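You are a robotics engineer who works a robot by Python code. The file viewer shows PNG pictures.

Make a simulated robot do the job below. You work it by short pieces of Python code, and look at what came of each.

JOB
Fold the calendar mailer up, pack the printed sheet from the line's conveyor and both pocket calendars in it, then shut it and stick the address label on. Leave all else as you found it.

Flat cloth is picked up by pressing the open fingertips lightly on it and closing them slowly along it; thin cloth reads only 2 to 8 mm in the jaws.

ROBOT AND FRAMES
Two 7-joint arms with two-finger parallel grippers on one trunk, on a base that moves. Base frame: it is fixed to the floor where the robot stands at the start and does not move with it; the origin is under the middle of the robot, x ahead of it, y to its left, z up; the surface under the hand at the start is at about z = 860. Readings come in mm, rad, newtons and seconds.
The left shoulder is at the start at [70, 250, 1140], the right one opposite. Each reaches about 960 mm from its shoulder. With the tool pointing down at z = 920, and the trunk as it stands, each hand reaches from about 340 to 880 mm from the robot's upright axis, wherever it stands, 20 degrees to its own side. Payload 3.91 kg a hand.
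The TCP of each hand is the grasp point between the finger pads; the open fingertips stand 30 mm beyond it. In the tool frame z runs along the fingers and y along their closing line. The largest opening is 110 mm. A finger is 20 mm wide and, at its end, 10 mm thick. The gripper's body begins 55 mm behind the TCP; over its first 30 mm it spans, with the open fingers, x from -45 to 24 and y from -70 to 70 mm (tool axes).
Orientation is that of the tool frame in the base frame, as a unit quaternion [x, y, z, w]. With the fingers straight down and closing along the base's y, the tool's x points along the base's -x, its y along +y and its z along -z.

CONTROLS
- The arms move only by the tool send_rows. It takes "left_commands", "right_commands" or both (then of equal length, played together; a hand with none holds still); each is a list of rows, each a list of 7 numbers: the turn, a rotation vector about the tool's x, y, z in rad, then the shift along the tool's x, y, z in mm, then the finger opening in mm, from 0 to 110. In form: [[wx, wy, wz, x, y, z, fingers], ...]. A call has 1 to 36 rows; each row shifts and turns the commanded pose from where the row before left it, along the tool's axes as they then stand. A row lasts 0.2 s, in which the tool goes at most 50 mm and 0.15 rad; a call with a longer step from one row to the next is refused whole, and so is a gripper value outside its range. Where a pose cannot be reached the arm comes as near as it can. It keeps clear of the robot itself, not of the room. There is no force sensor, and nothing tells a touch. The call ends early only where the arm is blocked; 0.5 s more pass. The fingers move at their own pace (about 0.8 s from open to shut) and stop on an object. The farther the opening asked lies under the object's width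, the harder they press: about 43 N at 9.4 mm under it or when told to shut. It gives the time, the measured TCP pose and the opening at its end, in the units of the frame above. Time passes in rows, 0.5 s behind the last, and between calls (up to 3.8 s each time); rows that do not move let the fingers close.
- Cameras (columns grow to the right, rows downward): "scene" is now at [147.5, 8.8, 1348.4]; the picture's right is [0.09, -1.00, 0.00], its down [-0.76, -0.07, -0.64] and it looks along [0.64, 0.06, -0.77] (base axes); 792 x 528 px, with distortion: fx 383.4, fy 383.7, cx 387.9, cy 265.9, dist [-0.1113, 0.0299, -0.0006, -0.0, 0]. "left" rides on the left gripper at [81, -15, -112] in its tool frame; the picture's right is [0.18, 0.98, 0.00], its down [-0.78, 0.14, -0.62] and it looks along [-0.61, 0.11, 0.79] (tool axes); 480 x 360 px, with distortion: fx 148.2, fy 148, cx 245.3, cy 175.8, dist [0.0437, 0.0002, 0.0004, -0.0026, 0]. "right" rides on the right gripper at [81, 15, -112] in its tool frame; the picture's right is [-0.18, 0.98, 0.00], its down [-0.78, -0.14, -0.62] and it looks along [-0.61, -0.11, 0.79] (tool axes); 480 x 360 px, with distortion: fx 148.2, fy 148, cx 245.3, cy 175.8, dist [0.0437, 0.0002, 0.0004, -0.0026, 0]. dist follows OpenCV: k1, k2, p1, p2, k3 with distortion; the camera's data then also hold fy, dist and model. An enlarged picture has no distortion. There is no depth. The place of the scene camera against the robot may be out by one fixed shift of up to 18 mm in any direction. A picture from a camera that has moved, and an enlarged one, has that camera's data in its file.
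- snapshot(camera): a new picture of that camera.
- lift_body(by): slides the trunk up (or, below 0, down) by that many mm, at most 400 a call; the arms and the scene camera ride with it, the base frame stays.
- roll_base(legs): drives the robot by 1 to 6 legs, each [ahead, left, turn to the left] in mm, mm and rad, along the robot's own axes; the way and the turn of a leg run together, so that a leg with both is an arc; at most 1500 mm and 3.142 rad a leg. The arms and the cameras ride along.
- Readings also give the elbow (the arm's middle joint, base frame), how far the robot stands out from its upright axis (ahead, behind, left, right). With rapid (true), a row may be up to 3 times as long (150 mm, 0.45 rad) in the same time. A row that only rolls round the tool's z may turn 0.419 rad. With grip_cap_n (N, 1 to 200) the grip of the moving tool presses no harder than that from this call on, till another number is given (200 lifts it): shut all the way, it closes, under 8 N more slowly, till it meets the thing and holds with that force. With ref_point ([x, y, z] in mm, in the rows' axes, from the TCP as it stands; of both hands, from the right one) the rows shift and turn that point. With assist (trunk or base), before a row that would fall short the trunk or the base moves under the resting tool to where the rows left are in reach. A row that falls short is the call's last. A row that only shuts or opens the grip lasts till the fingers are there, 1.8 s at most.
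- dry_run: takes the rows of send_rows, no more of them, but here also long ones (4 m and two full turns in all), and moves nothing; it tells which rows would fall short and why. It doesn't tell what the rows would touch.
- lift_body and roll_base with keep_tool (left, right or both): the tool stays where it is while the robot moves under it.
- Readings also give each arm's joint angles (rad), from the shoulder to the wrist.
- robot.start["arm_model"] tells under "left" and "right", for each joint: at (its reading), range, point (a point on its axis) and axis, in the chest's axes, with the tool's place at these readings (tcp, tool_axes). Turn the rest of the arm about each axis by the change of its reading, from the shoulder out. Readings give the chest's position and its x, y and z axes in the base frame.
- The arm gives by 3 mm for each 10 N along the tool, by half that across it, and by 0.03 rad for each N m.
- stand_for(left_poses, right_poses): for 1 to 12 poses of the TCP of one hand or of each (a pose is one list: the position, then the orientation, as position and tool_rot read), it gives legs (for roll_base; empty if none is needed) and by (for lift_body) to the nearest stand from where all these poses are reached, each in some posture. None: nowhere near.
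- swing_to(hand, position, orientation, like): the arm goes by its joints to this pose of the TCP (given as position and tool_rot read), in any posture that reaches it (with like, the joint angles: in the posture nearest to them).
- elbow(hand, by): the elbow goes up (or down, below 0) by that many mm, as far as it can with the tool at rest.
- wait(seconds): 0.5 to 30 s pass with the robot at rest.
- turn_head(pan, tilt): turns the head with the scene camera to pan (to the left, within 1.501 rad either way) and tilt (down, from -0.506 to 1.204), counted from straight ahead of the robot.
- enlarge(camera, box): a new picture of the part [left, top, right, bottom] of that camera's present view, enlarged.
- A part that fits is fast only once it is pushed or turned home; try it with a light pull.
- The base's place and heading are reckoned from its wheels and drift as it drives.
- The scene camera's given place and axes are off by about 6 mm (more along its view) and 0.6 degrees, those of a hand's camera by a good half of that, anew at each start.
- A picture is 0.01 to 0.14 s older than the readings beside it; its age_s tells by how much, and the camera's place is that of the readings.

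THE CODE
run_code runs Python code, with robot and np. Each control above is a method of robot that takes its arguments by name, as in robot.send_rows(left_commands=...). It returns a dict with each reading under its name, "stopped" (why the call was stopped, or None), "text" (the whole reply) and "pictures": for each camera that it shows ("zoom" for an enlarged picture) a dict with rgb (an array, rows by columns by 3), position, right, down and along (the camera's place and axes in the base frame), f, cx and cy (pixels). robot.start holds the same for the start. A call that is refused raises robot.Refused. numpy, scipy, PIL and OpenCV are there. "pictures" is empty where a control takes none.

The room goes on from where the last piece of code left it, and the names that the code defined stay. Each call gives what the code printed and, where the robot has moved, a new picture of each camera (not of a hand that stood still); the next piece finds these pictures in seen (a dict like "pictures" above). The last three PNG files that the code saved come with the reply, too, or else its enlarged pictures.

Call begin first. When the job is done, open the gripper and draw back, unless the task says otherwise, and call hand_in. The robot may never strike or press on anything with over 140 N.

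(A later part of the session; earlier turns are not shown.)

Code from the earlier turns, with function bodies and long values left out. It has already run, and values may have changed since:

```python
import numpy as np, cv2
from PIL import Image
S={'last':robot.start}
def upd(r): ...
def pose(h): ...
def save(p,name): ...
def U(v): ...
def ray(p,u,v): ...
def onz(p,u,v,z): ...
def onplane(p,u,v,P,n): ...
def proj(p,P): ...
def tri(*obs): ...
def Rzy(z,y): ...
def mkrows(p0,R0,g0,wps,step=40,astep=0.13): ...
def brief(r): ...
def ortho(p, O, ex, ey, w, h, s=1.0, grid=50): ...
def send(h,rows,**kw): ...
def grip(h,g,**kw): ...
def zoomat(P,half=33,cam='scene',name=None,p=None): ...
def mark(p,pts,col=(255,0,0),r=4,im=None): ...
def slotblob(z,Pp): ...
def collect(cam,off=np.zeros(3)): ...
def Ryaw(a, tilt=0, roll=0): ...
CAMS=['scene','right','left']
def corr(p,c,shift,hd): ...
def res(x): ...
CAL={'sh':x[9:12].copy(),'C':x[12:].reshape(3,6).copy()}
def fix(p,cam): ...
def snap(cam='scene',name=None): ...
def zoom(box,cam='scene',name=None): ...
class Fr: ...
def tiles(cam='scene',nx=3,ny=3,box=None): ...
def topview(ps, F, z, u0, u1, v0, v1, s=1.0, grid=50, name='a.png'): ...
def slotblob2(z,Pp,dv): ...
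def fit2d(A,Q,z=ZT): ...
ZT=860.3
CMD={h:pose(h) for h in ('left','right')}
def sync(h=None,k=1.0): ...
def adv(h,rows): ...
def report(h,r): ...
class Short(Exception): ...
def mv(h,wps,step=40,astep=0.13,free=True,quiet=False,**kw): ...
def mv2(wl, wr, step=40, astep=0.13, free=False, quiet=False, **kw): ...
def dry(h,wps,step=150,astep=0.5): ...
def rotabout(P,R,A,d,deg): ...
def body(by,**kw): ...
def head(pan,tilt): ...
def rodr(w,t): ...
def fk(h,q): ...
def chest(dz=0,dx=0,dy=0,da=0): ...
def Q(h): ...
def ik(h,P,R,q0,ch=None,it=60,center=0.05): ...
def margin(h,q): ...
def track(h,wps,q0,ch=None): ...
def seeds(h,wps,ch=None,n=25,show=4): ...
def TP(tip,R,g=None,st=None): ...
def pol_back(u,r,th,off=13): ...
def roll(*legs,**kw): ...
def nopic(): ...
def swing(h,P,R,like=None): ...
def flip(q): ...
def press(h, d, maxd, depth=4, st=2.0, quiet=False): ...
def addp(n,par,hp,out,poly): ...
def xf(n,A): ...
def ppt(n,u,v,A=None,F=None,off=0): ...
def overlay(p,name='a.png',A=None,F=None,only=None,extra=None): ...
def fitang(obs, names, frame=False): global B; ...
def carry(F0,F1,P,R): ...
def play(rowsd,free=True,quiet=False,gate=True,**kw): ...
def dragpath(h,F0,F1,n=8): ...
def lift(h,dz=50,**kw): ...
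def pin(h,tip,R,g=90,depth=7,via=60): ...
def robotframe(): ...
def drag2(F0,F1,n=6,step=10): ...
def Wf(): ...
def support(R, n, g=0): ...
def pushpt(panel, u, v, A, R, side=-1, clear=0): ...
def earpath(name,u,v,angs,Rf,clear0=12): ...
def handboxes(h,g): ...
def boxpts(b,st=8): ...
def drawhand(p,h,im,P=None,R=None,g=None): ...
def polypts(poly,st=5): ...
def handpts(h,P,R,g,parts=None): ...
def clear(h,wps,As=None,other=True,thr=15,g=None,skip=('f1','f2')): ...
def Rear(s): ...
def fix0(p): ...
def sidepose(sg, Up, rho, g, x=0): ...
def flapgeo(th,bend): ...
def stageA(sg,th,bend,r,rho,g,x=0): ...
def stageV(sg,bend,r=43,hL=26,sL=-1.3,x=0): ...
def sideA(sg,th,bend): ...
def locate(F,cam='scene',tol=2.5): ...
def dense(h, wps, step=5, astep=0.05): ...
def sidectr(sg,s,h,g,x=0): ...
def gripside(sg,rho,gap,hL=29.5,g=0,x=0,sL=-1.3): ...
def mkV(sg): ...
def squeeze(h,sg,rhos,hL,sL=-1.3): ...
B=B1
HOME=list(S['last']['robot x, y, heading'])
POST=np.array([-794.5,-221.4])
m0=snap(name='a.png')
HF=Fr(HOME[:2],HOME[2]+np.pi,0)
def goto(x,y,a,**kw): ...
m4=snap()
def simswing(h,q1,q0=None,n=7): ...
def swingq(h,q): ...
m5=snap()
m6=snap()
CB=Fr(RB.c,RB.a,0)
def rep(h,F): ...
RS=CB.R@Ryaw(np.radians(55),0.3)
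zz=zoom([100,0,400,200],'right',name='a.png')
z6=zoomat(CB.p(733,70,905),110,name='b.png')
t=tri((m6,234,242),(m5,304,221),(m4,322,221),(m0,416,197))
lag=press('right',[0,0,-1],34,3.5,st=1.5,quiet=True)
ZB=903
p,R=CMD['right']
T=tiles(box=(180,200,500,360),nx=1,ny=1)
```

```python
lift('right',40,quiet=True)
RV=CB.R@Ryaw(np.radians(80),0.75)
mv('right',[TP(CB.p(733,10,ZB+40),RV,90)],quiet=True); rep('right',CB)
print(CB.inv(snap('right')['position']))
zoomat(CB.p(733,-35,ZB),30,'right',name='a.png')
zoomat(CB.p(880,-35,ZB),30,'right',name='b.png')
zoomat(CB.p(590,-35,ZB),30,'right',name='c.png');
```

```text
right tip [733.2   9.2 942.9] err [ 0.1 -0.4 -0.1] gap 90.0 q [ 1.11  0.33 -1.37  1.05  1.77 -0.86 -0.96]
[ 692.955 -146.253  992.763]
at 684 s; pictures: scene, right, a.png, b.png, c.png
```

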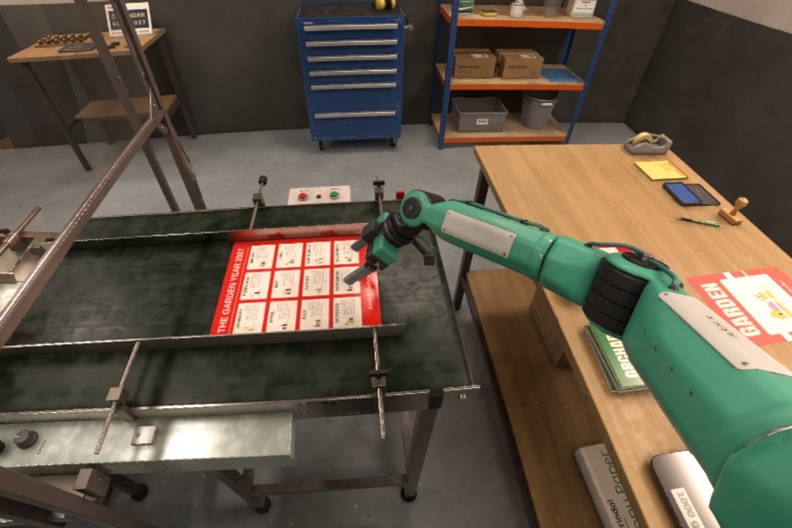

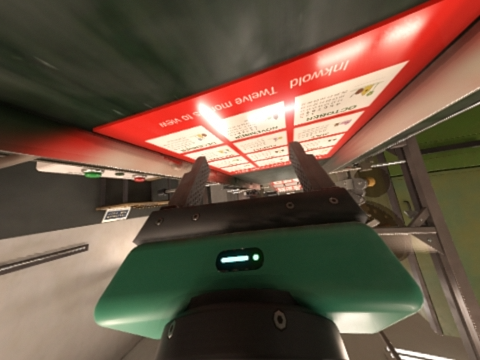

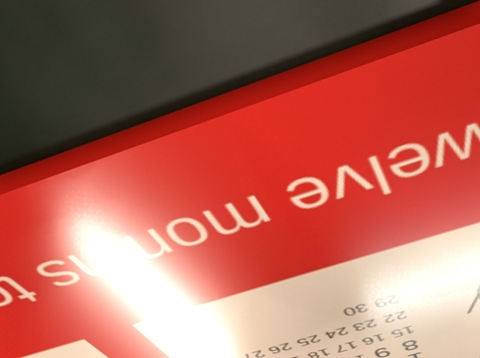

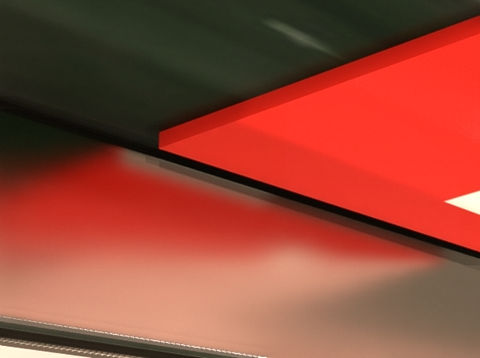

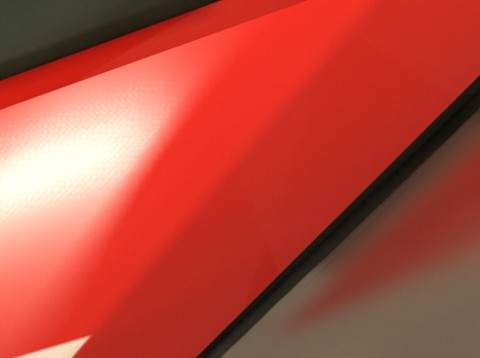

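```python
mv('right',[TP(CB.p(620,-60,1080),CB.R@Ryaw(0.2,0.5),80)],quiet=True)
roll([0,0,0.28])
head(-0.35,0.8)
T=tiles(box=(170,150,560,400),nx=2,ny=1)
topview(T,CB,ZB,450,1000,-450,400,1.3,grid=50,name='a.png');
print(S['last']['stands out'], robotframe().inv([*POST,0]))
```

```text
base [-378.4, 181.5, -3.128] None
[636.0, 290.0, 376.0, 505.0] [ 421.538  397.207 -860.3  ]
at 689 s; pictures: scene, right, left, a.png
```

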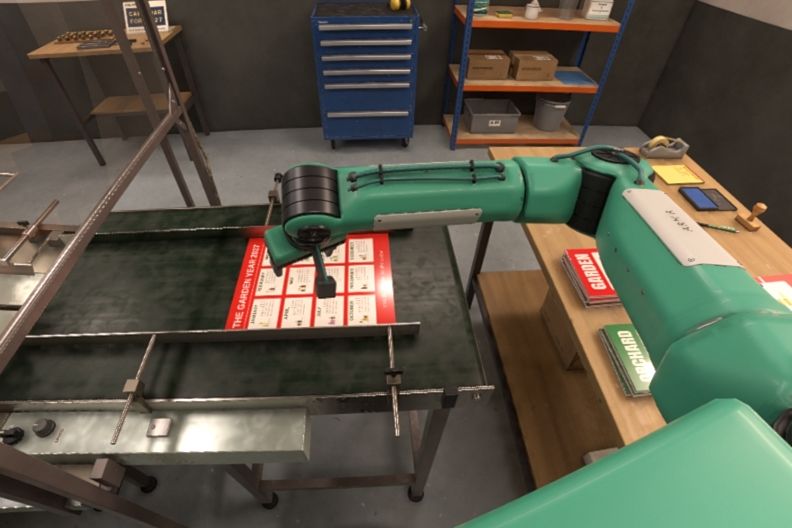

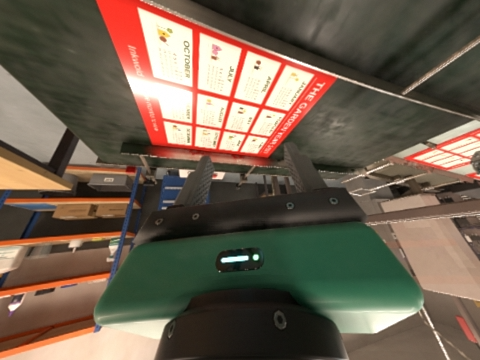

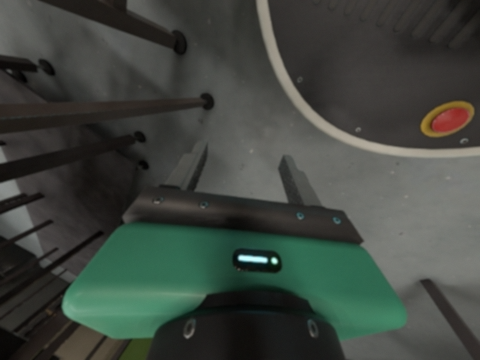

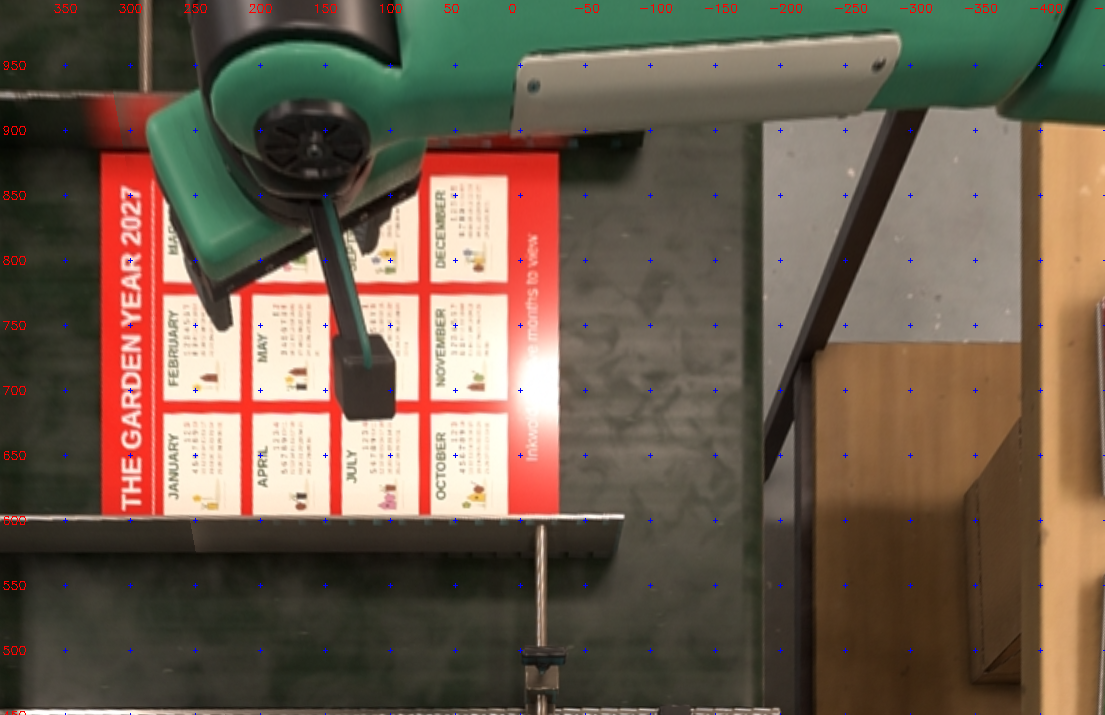

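```python
RP=CB.R@Ryaw(0,0.45,-0.06)
wp=[TP(CB.p(700,150,1000),RP,100),TP(CB.p(715,292,960),RP),TP(CB.p(715,292,916),RP)]
mv('right',wp,step=25,quiet=True); rep('right',CB)
def touch(h,F,maxd=20,st=1.5,need=2):
    z0=pose(h)[0][2]; n=0
    for i in range(int(maxd/st)):
        p,R=CMD[h]; mv(h,[(p+[0,0,-st],R)],free=False,quiet=True); z1=pose(h)[0][2]
        n=n+1 if z0-z1<0.35 else 0; z0=z1
        if n>=need and z1-CMD[h][0][2]>3: break
    rep(h,F)
touch('right',CB)
zoom([170,90,360,200],'right',name='a.png');
```

```text
right tip [715.4 291.7 916.3] err [ 0.2 -0.   0.2] gap 100.3 q [ 1.2  -0.22 -1.53  0.61  0.79 -1.25  1.3 ]
right tip [714.  290.9 907.6] err [-1.3 -1.2  4.9] gap 99.9 q [ 1.18 -0.23 -1.53  0.59  0.78 -1.22  1.29]
at 698 s; pictures: scene, right, a.png
```

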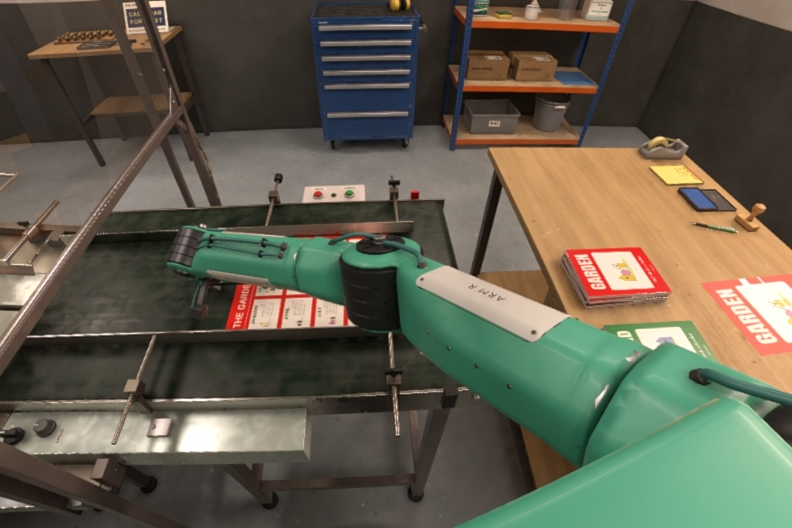

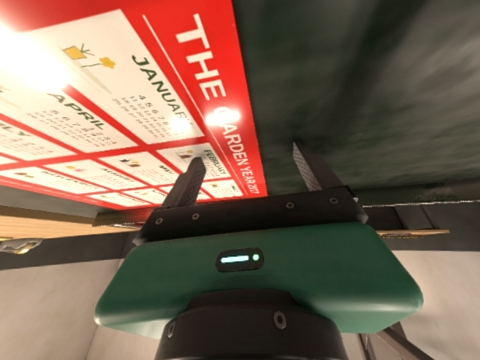

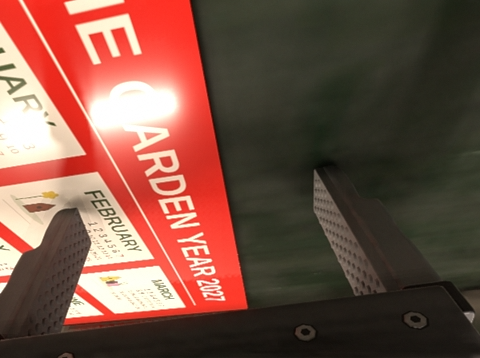

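```python
p,R=CMD['right']
mv('right',[(p+CB.d(0,0,2),R),(p+CB.d(0,-70,2),R)],step=5,free=False,quiet=True); rep('right',CB)
zz=zoom([170,90,360,200],'right',name='a.png');
```

```text
right tip [711.9 221.8 906.6] err [-3.3 -0.3  2. ] gap 100.9 q [ 1.18  0.02 -1.57  0.97  0.78 -1.29  1.4 ]
at 701 s; pictures: scene, right, a.png
```

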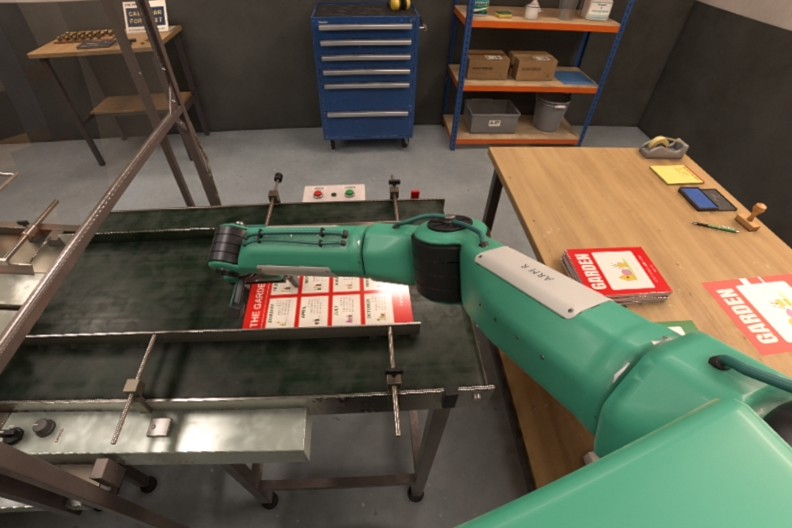

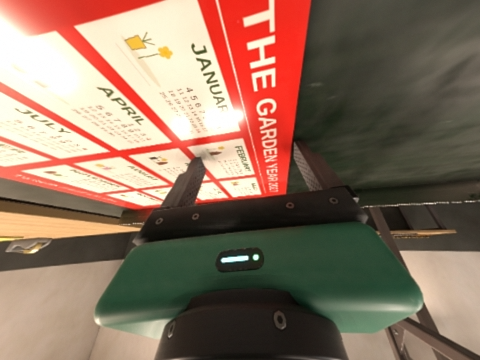

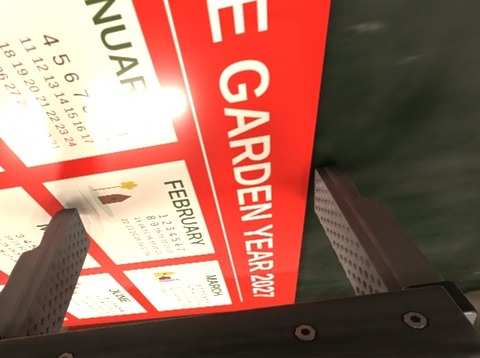

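```python
p,R=CMD['right']
mv('right',[(p+CB.d(10,-178,0),R)],step=6,free=False,quiet=True); rep('right',CB)
p,R=CMD['right']
mv('right',[(p+CB.d(0,8,4),R),(p+CB.d(0,10,90),R)],step=10,quiet=True)
RG=CB.R@Ryaw(0,0,np.radians(65))
mv('right',[TP(CB.p(700,-200,1080),CB.R@Ryaw(0,0.2,0.6),40),TP(CB.p(733,-300,1030),RG,40)],step=30,quiet=True); rep('right',CB)
T=tiles(box=(280,150,620,400),nx=2,ny=1)
topview(T,CB,ZB,450,1000,-550,200,1.4,grid=50,name='a.png');
```

```text
right tip [721.8  45.4 905.9] err [-3.4  1.1  1.3] gap 100.7 q [ 1.17  0.47 -1.59  1.43  0.77 -1.28  1.43]
right tip [ 730.9 -302.9 1029.4] err [-1.1 -1.5 -0.3] gap 40.2 q [ 0.87  1.16 -1.12  1.04  2.62 -1.33 -0.23]
at 714 s; pictures: scene, right, a.png
```

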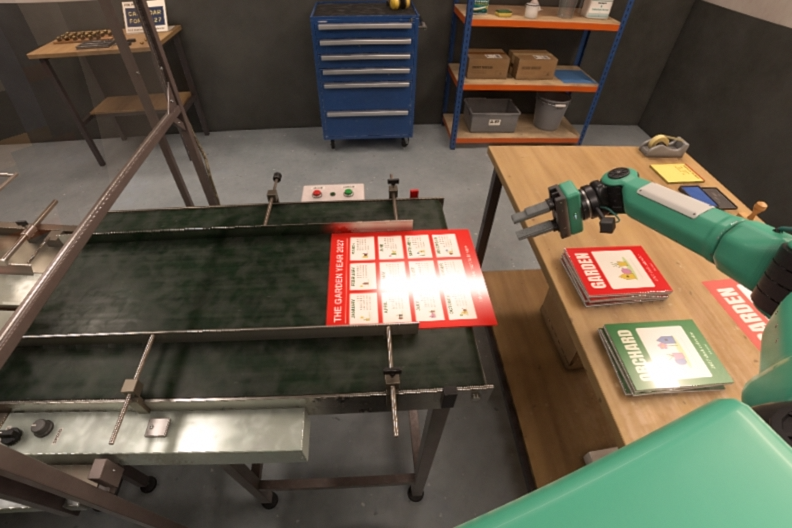

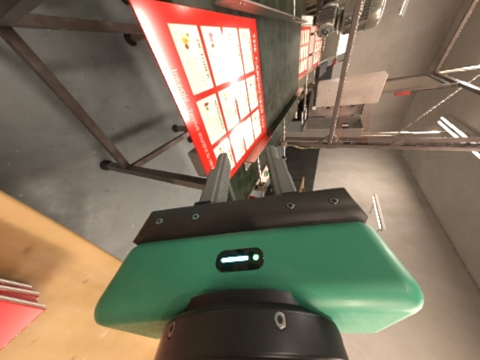

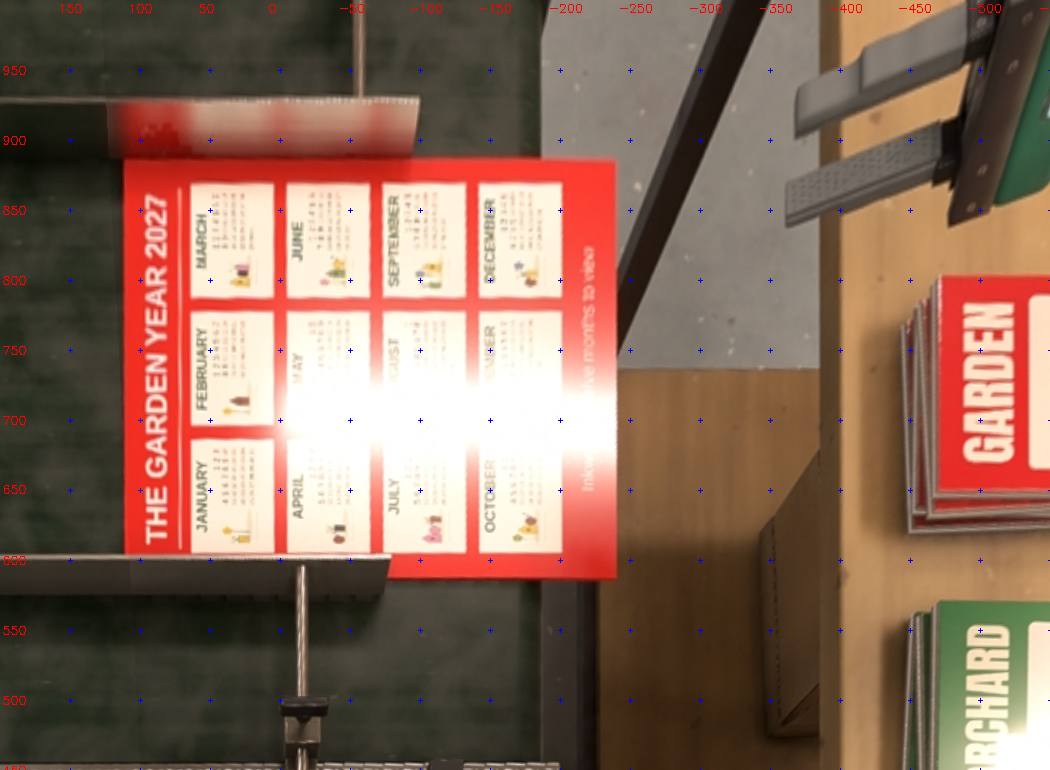

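```python
def padpose(F,x,yL,zL,rho,g):
    # right hand pointing left and down; (yL,zL) is the lower pad's tip corner
    r_=np.radians(rho); c=np.array([0,np.cos(r_),np.sin(r_)]); t=np.array([0,np.sin(r_),-np.cos(r_)])
    return (F.p(np.array([x,yL,zL])+c*g/2-30*t),F.R@Ryaw(0,0,r_),float(g))
XS=737
mv('right',[padpose(CB,XS,-275,930,65,40),padpose(CB,XS,-270,882,65,40)],step=15,quiet=True); rep('right',CB)
c,C=chest(); p_,R_,pts,_=fk('right',Q('right')); print('wrist',CB.inv(c+C@pts[5]),'elbow',CB.inv(c+C@pts[3]))
zoomat(CB.p(887,-95,905),30,'right',name='a.png')
zoomat(CB.p(887,-60,905),25,name='b.png')
zz=zoom([150,90,340,220],'right'); Image.fromarray(mark(zz,[CB.p(x,-240,z_) for x in (700,737,770) for z_ in (900,903)])).save('c.png')
```

```text
right tip [ 738.  -261.1  901.5] err [0.4 0.2 0.6] gap 40.2 q [ 0.73  0.89 -0.97  0.74  2.49 -1.35 -0.38]
wrist [ 733.229 -462.224  995.358] elbow [ 398.284 -458.617 1153.748]
at 717 s; pictures: scene, right, a.png, b.png, c.png
```

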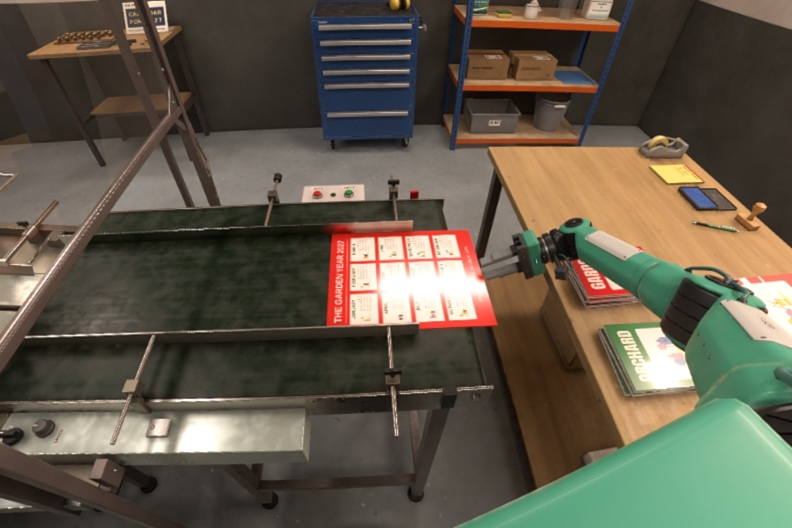

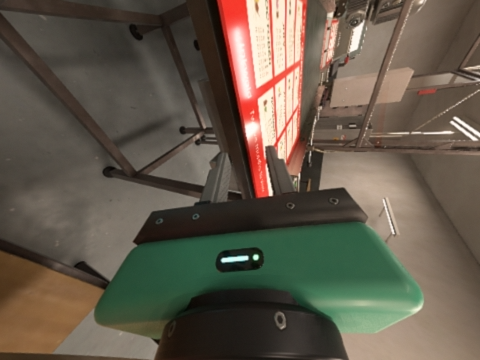

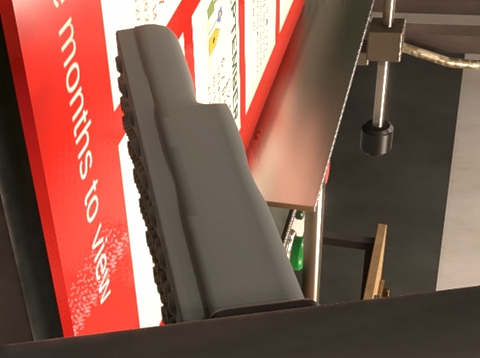

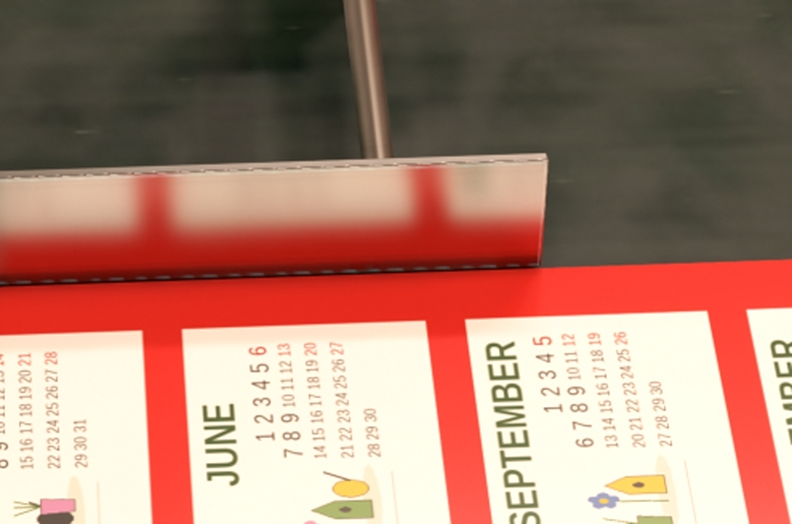

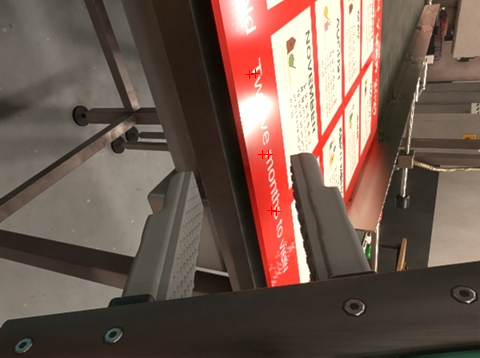

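```python
print([CB.inv(onz(zz,*a,903)).round(1) for a in ((216,0),(243,150),(268,280))])
mv('right',[padpose(CB,XS,-280,940,65,40),TP(CB.p(760,-250,1090),CB.R@Ryaw(0.5,0.3,0.2),100)],step=25,quiet=True)
T=tiles('right',box=(60,0,420,200),nx=3,ny=2)
topview(T,CB,ZB,480,950,-450,200,1.6,grid=50,name='a.png');
```

```text
[array([ 669.5, -261.1,  903. ]), array([ 722.9, -262.6,  903. ]), array([ 798.9, -263. ,  903. ])]
at 720 s; pictures: scene, right, a.png
```

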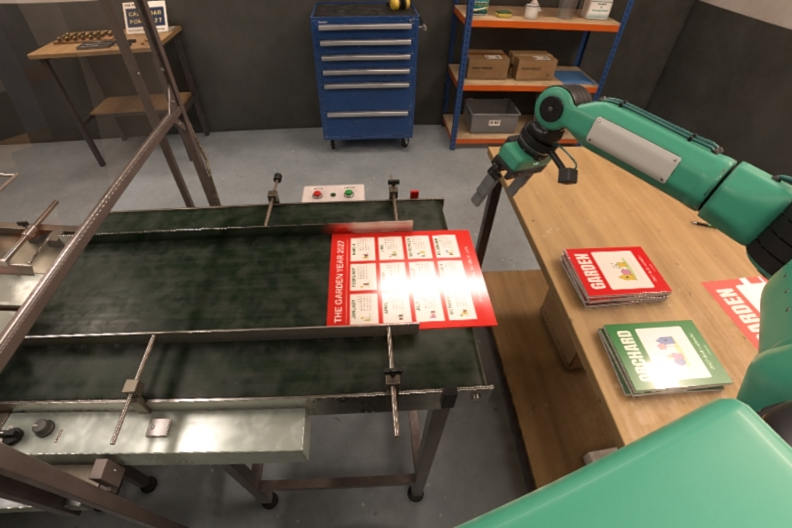

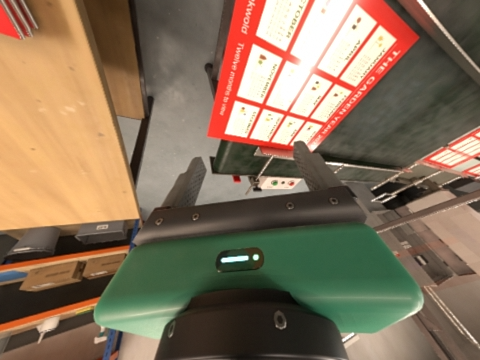

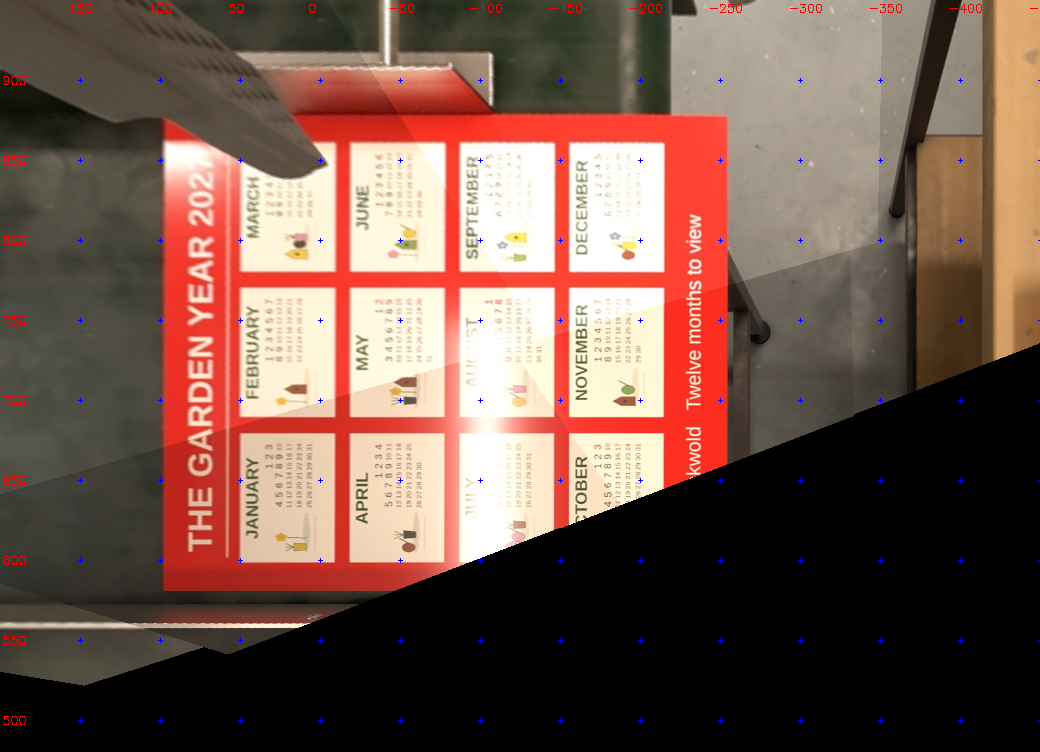

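```python
def fix(p,cam):
    return corr(p,CAL['C'][CAMS.index(cam)],CAL['sh'] if cam=='scene' else np.zeros(3),0)
XS=729.5
mv('right',[padpose(CB,XS,-285,950,65,40),padpose(CB,XS,-280,881,65,40)],step=20,quiet=True)
mv('right',[padpose(CB,XS,-222,880,65,40)],step=6,quiet=True); rep('right',CB)
zoom([150,90,340,220],'right',name='a.png')
def liftpt(gam,ins=36):
    a=np.radians(gam); E=np.array([98-352*np.cos(a),900+352*np.sin(a)]); r_=np.radians(65)
    L=E+ins*np.array([np.sin(r_),-np.cos(r_)]); return L
mv('right',[padpose(CB,XS,*liftpt(a),65,40) for a in (0,4,8)],step=6,free=False,quiet=True); rep('right',CB)
zoom([150,90,340,220],'right',name='b.png');
```

```text
right tip [ 728.6 -212.6  899.1] err [-0.4  0.5  0.4] gap 40.3 q [ 0.69  0.89 -0.96  0.9   2.46 -1.23 -0.31]
right tip [ 729.9 -209.1  952.1] err [0.4 0.4 0.2] gap 40.5 q [ 0.73  0.98 -0.97  1.05  2.48 -1.19 -0.21]
at 729 s; pictures: scene, right, a.png, b.png
```

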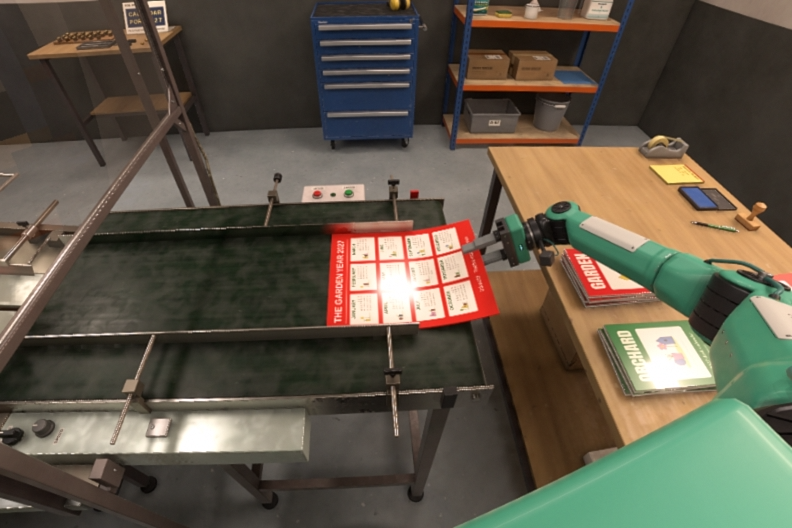

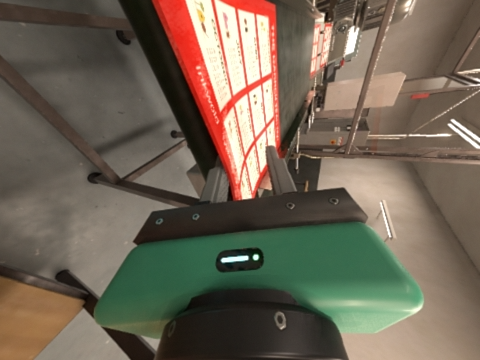

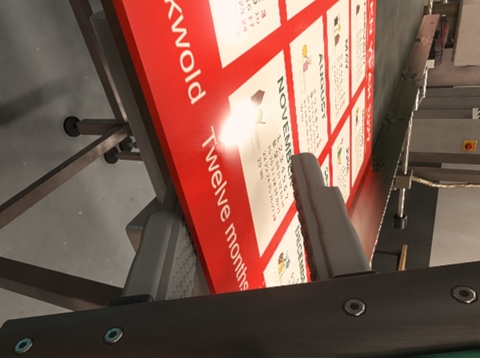

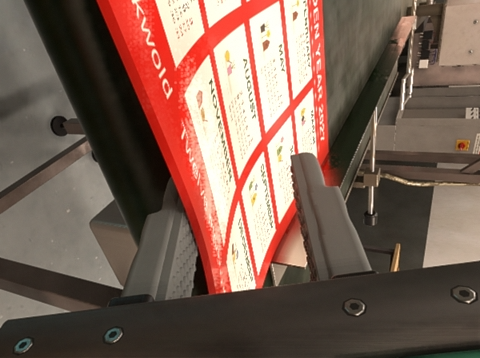

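```python
P,R=pose('right')
zs=zoomat(P,35); L=P+R@np.array([0,-20*np.sign(R[2,1]),30])
pts=[L-R[:,2]*d for d in (0,10,20,30,40,50)]
Image.fromarray(mark(zs,pts,col=(0,0,255))).save('a.png')
zz=zoom([195,135,285,205],'right'); Image.fromarray(mark(zz,[p_+R[:,0]*10 for p_ in pts],col=(0,0,255))).save('b.png')
```

```text
at 729 s; pictures: a.png, b.png
```

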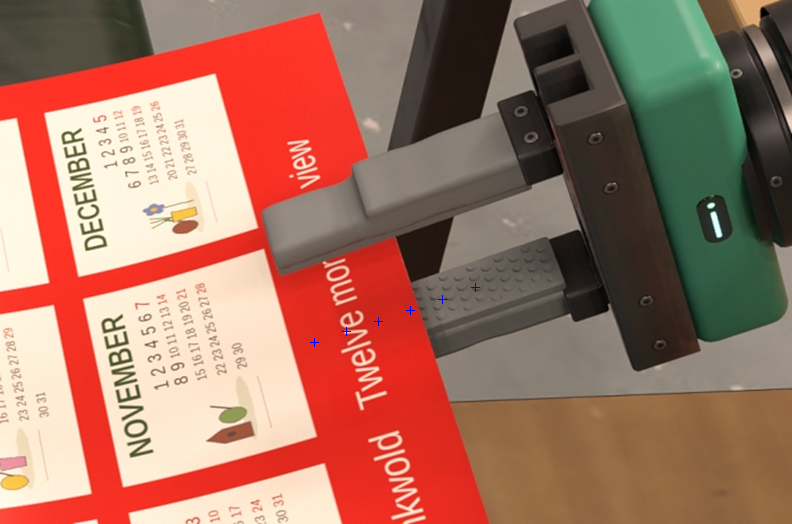

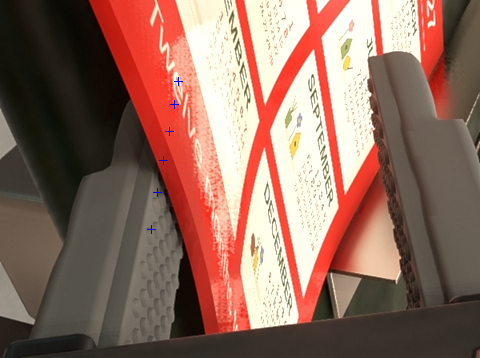

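```python
L8=liftpt(8)
for g_ in (30,20,11):
    mv('right',[padpose(CB,XS,*L8,65,g_)],free=False,quiet=True,step=5)
P,R,_=padpose(CB,XS,*L8,65,3); mv('right',[(P,R,0)]*3,free=False,quiet=True,grip_cap_n=28,step=5); rep('right',CB)
def edgepose(F,x,y,z_,rho,ins=33):
    r_=np.radians(rho); t=np.array([0,np.sin(r_),-np.cos(r_)])
    return TP(F.p(np.array([x,y,z_])+ins*t),F.R@Ryaw(0,0,r_),0)
pk=[(-228,1000,48),(-192,1050,35),(-150,1100,25),(-100,1150,17),(-50,1200,10),(-10,1250,4),(0,1300,0)]
wr=[edgepose(CB,XS,*a) for a in pk]
dry('right',wr)
mv('right',wr[:2],step=12,astep=0.06,quiet=True); rep('right',CB)
```

```text
right tip [ 730.7 -217.6  936.4] err [ 1.2 -0.3  1.3] gap 2.9 q [ 0.71  0.96 -0.96  1.    2.48 -1.22 -0.25]
right 7 rows: every row is in reach
right tip [ 729.6 -173.9 1023.8] err [ 0.1 -0.4  0.4] gap 2.9 q [ 1.07  1.06 -1.21  1.42  1.9  -1.14  0.46]
at 735 s; pictures: scene, right
```

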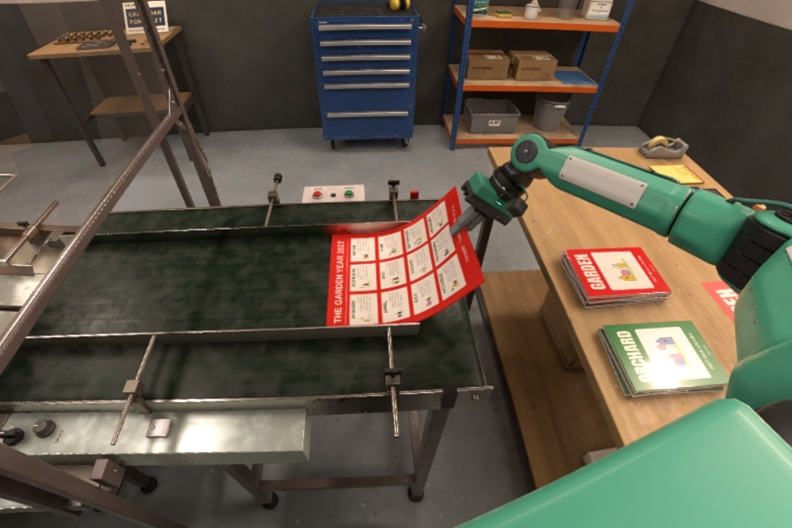

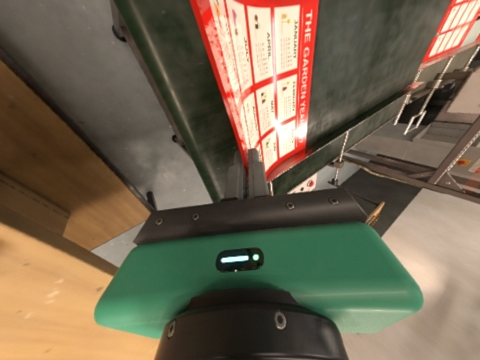

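```python
mv('right',wr[2:5],step=12,astep=0.06,quiet=True); rep('right',CB)
snap(name='a.png')
mv('right',wr[5:]+[edgepose(CB,XS-10,0,1345,0)],step=10,astep=0.06,quiet=True); rep('right',CB)
head(-0.35,0.6)
```

```text
right tip [ 730.2  -44.6 1167.1] err [ 0.3 -0.1 -0.2] gap 2.9 q [ 1.52  0.73 -1.38  1.44  1.6  -1.58  1.  ]
right tip [ 719.3    0.6 1312.6] err [-0.1  0.3  0.3] gap 2.9 q [ 1.8   0.52 -1.46  1.26  1.7  -1.85  1.05]
at 744 s; pictures: scene, right, a.png
```

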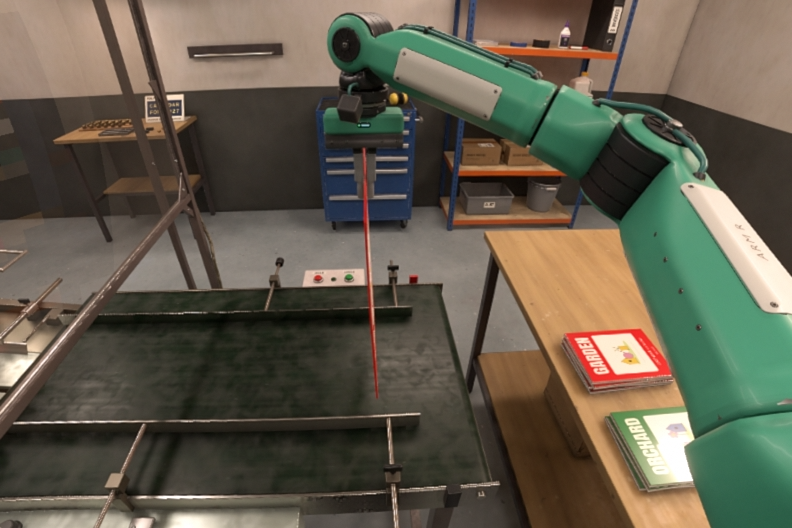

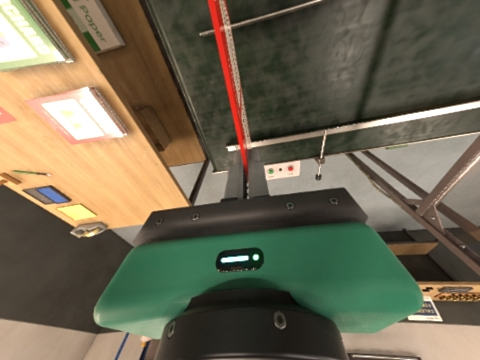

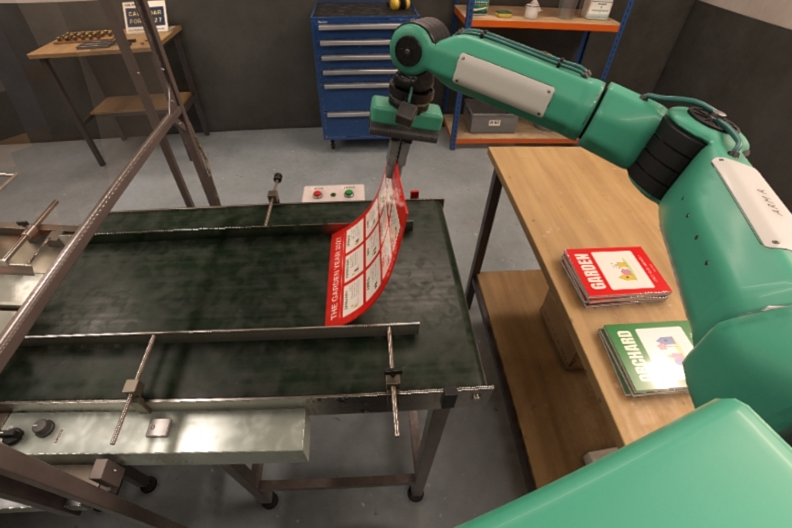

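```python
body(70)
RB=robotframe()
mv('right',[TP(RB.p(530,-130,1385-ZT),RB.R@Ryaw(-0.0,0.0),0)],step=15,astep=0.06,quiet=True)
roll([0,0,-0.28])
roll([-390,20,0])
print(HF.inv([*S['last']['robot x, y, heading'][:2],0]),robotframe().inv([*POST,0]),S['last']['stands out'],S['last']['right_finger_gap'],robotframe().inv(S['last']['right_elbow']))
head(0,0.7)
```

```text
chest [-382.4, 183.8, 1415.2] None
base [-377.4, 180.9, 2.863] None
base [-20.1, 62.1, 2.866] None
[  -2.213 -187.09     0.   ] [ 668.032  483.529 -860.3  ] [572.0, 290.0, 376.0, 534.0] 2.9 [ 393.296 -465.441  660.9  ]
at 755 s; pictures: scene, right, left
```

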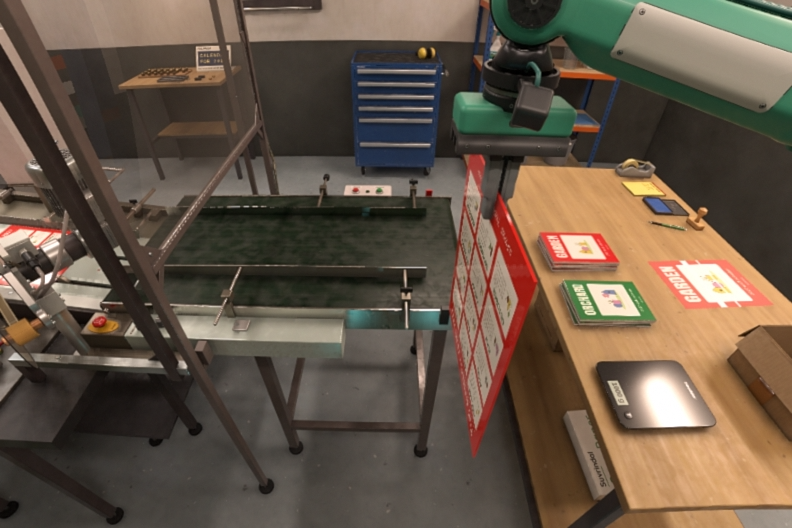

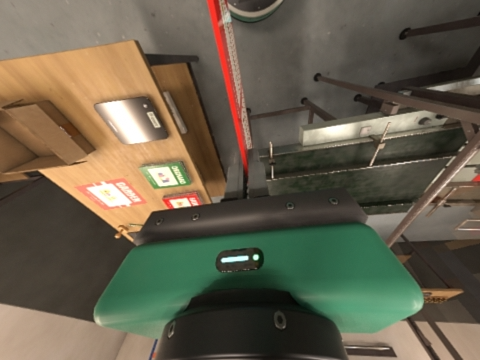

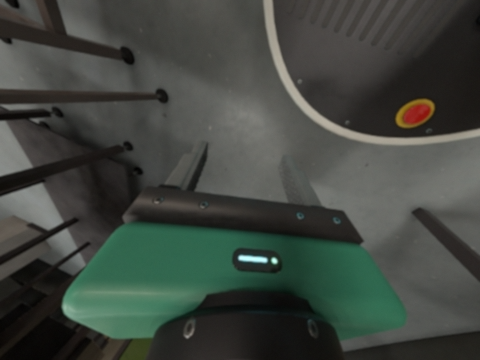

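```python
roll([0,0,-1.5])
snap(name='a.png')
print(S['last']['right_finger_gap'])
```

```text
base [-22.4, 65.3, 1.369] None
2.9
at 763 s; pictures: scene, right, left, a.png
```

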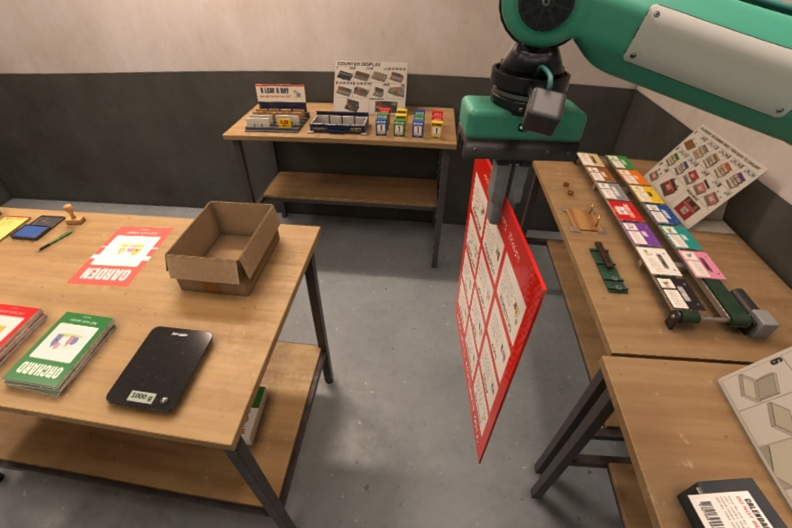

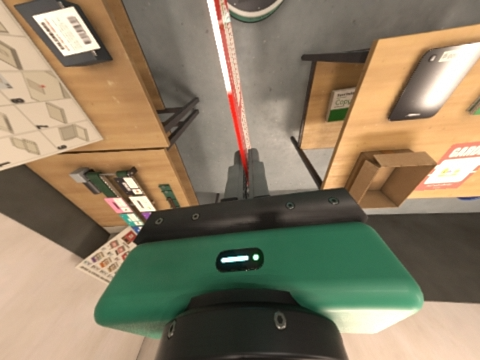

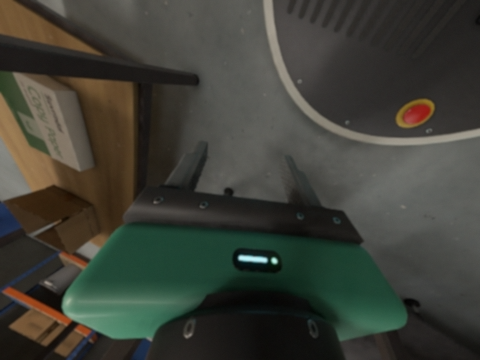

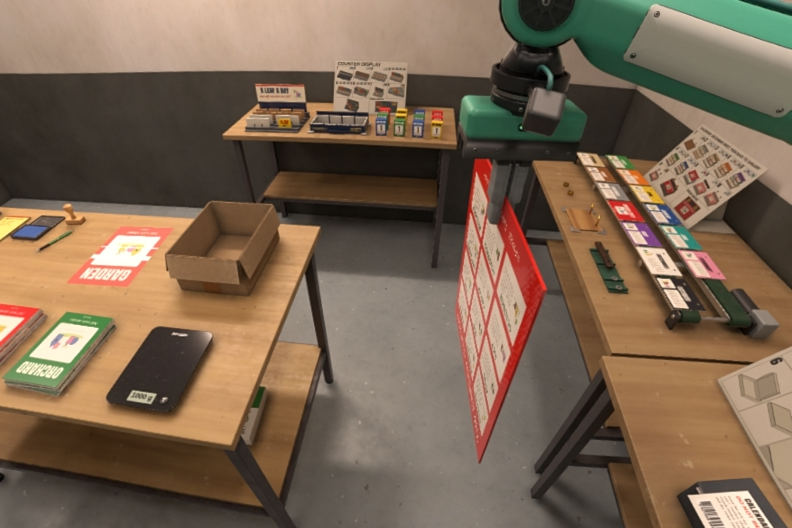

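```python
roll([0,0,-1.6])
goto(HOME[0],HOME[1],-0.25)
head(0,0.8)
z=zoom([200,60,620,400]); overlay(z); save(z,'b.png')
print(S['last']['right_finger_gap'], robotframe().inv(B.c))
```

```text
base [-19.6, 66.9, -0.275] None
base [-60.6, -124.0, -0.253] None
2.9 [658.991  -5.834   0.   ]
at 774 s; pictures: scene, right, left, a.png, b.png
```

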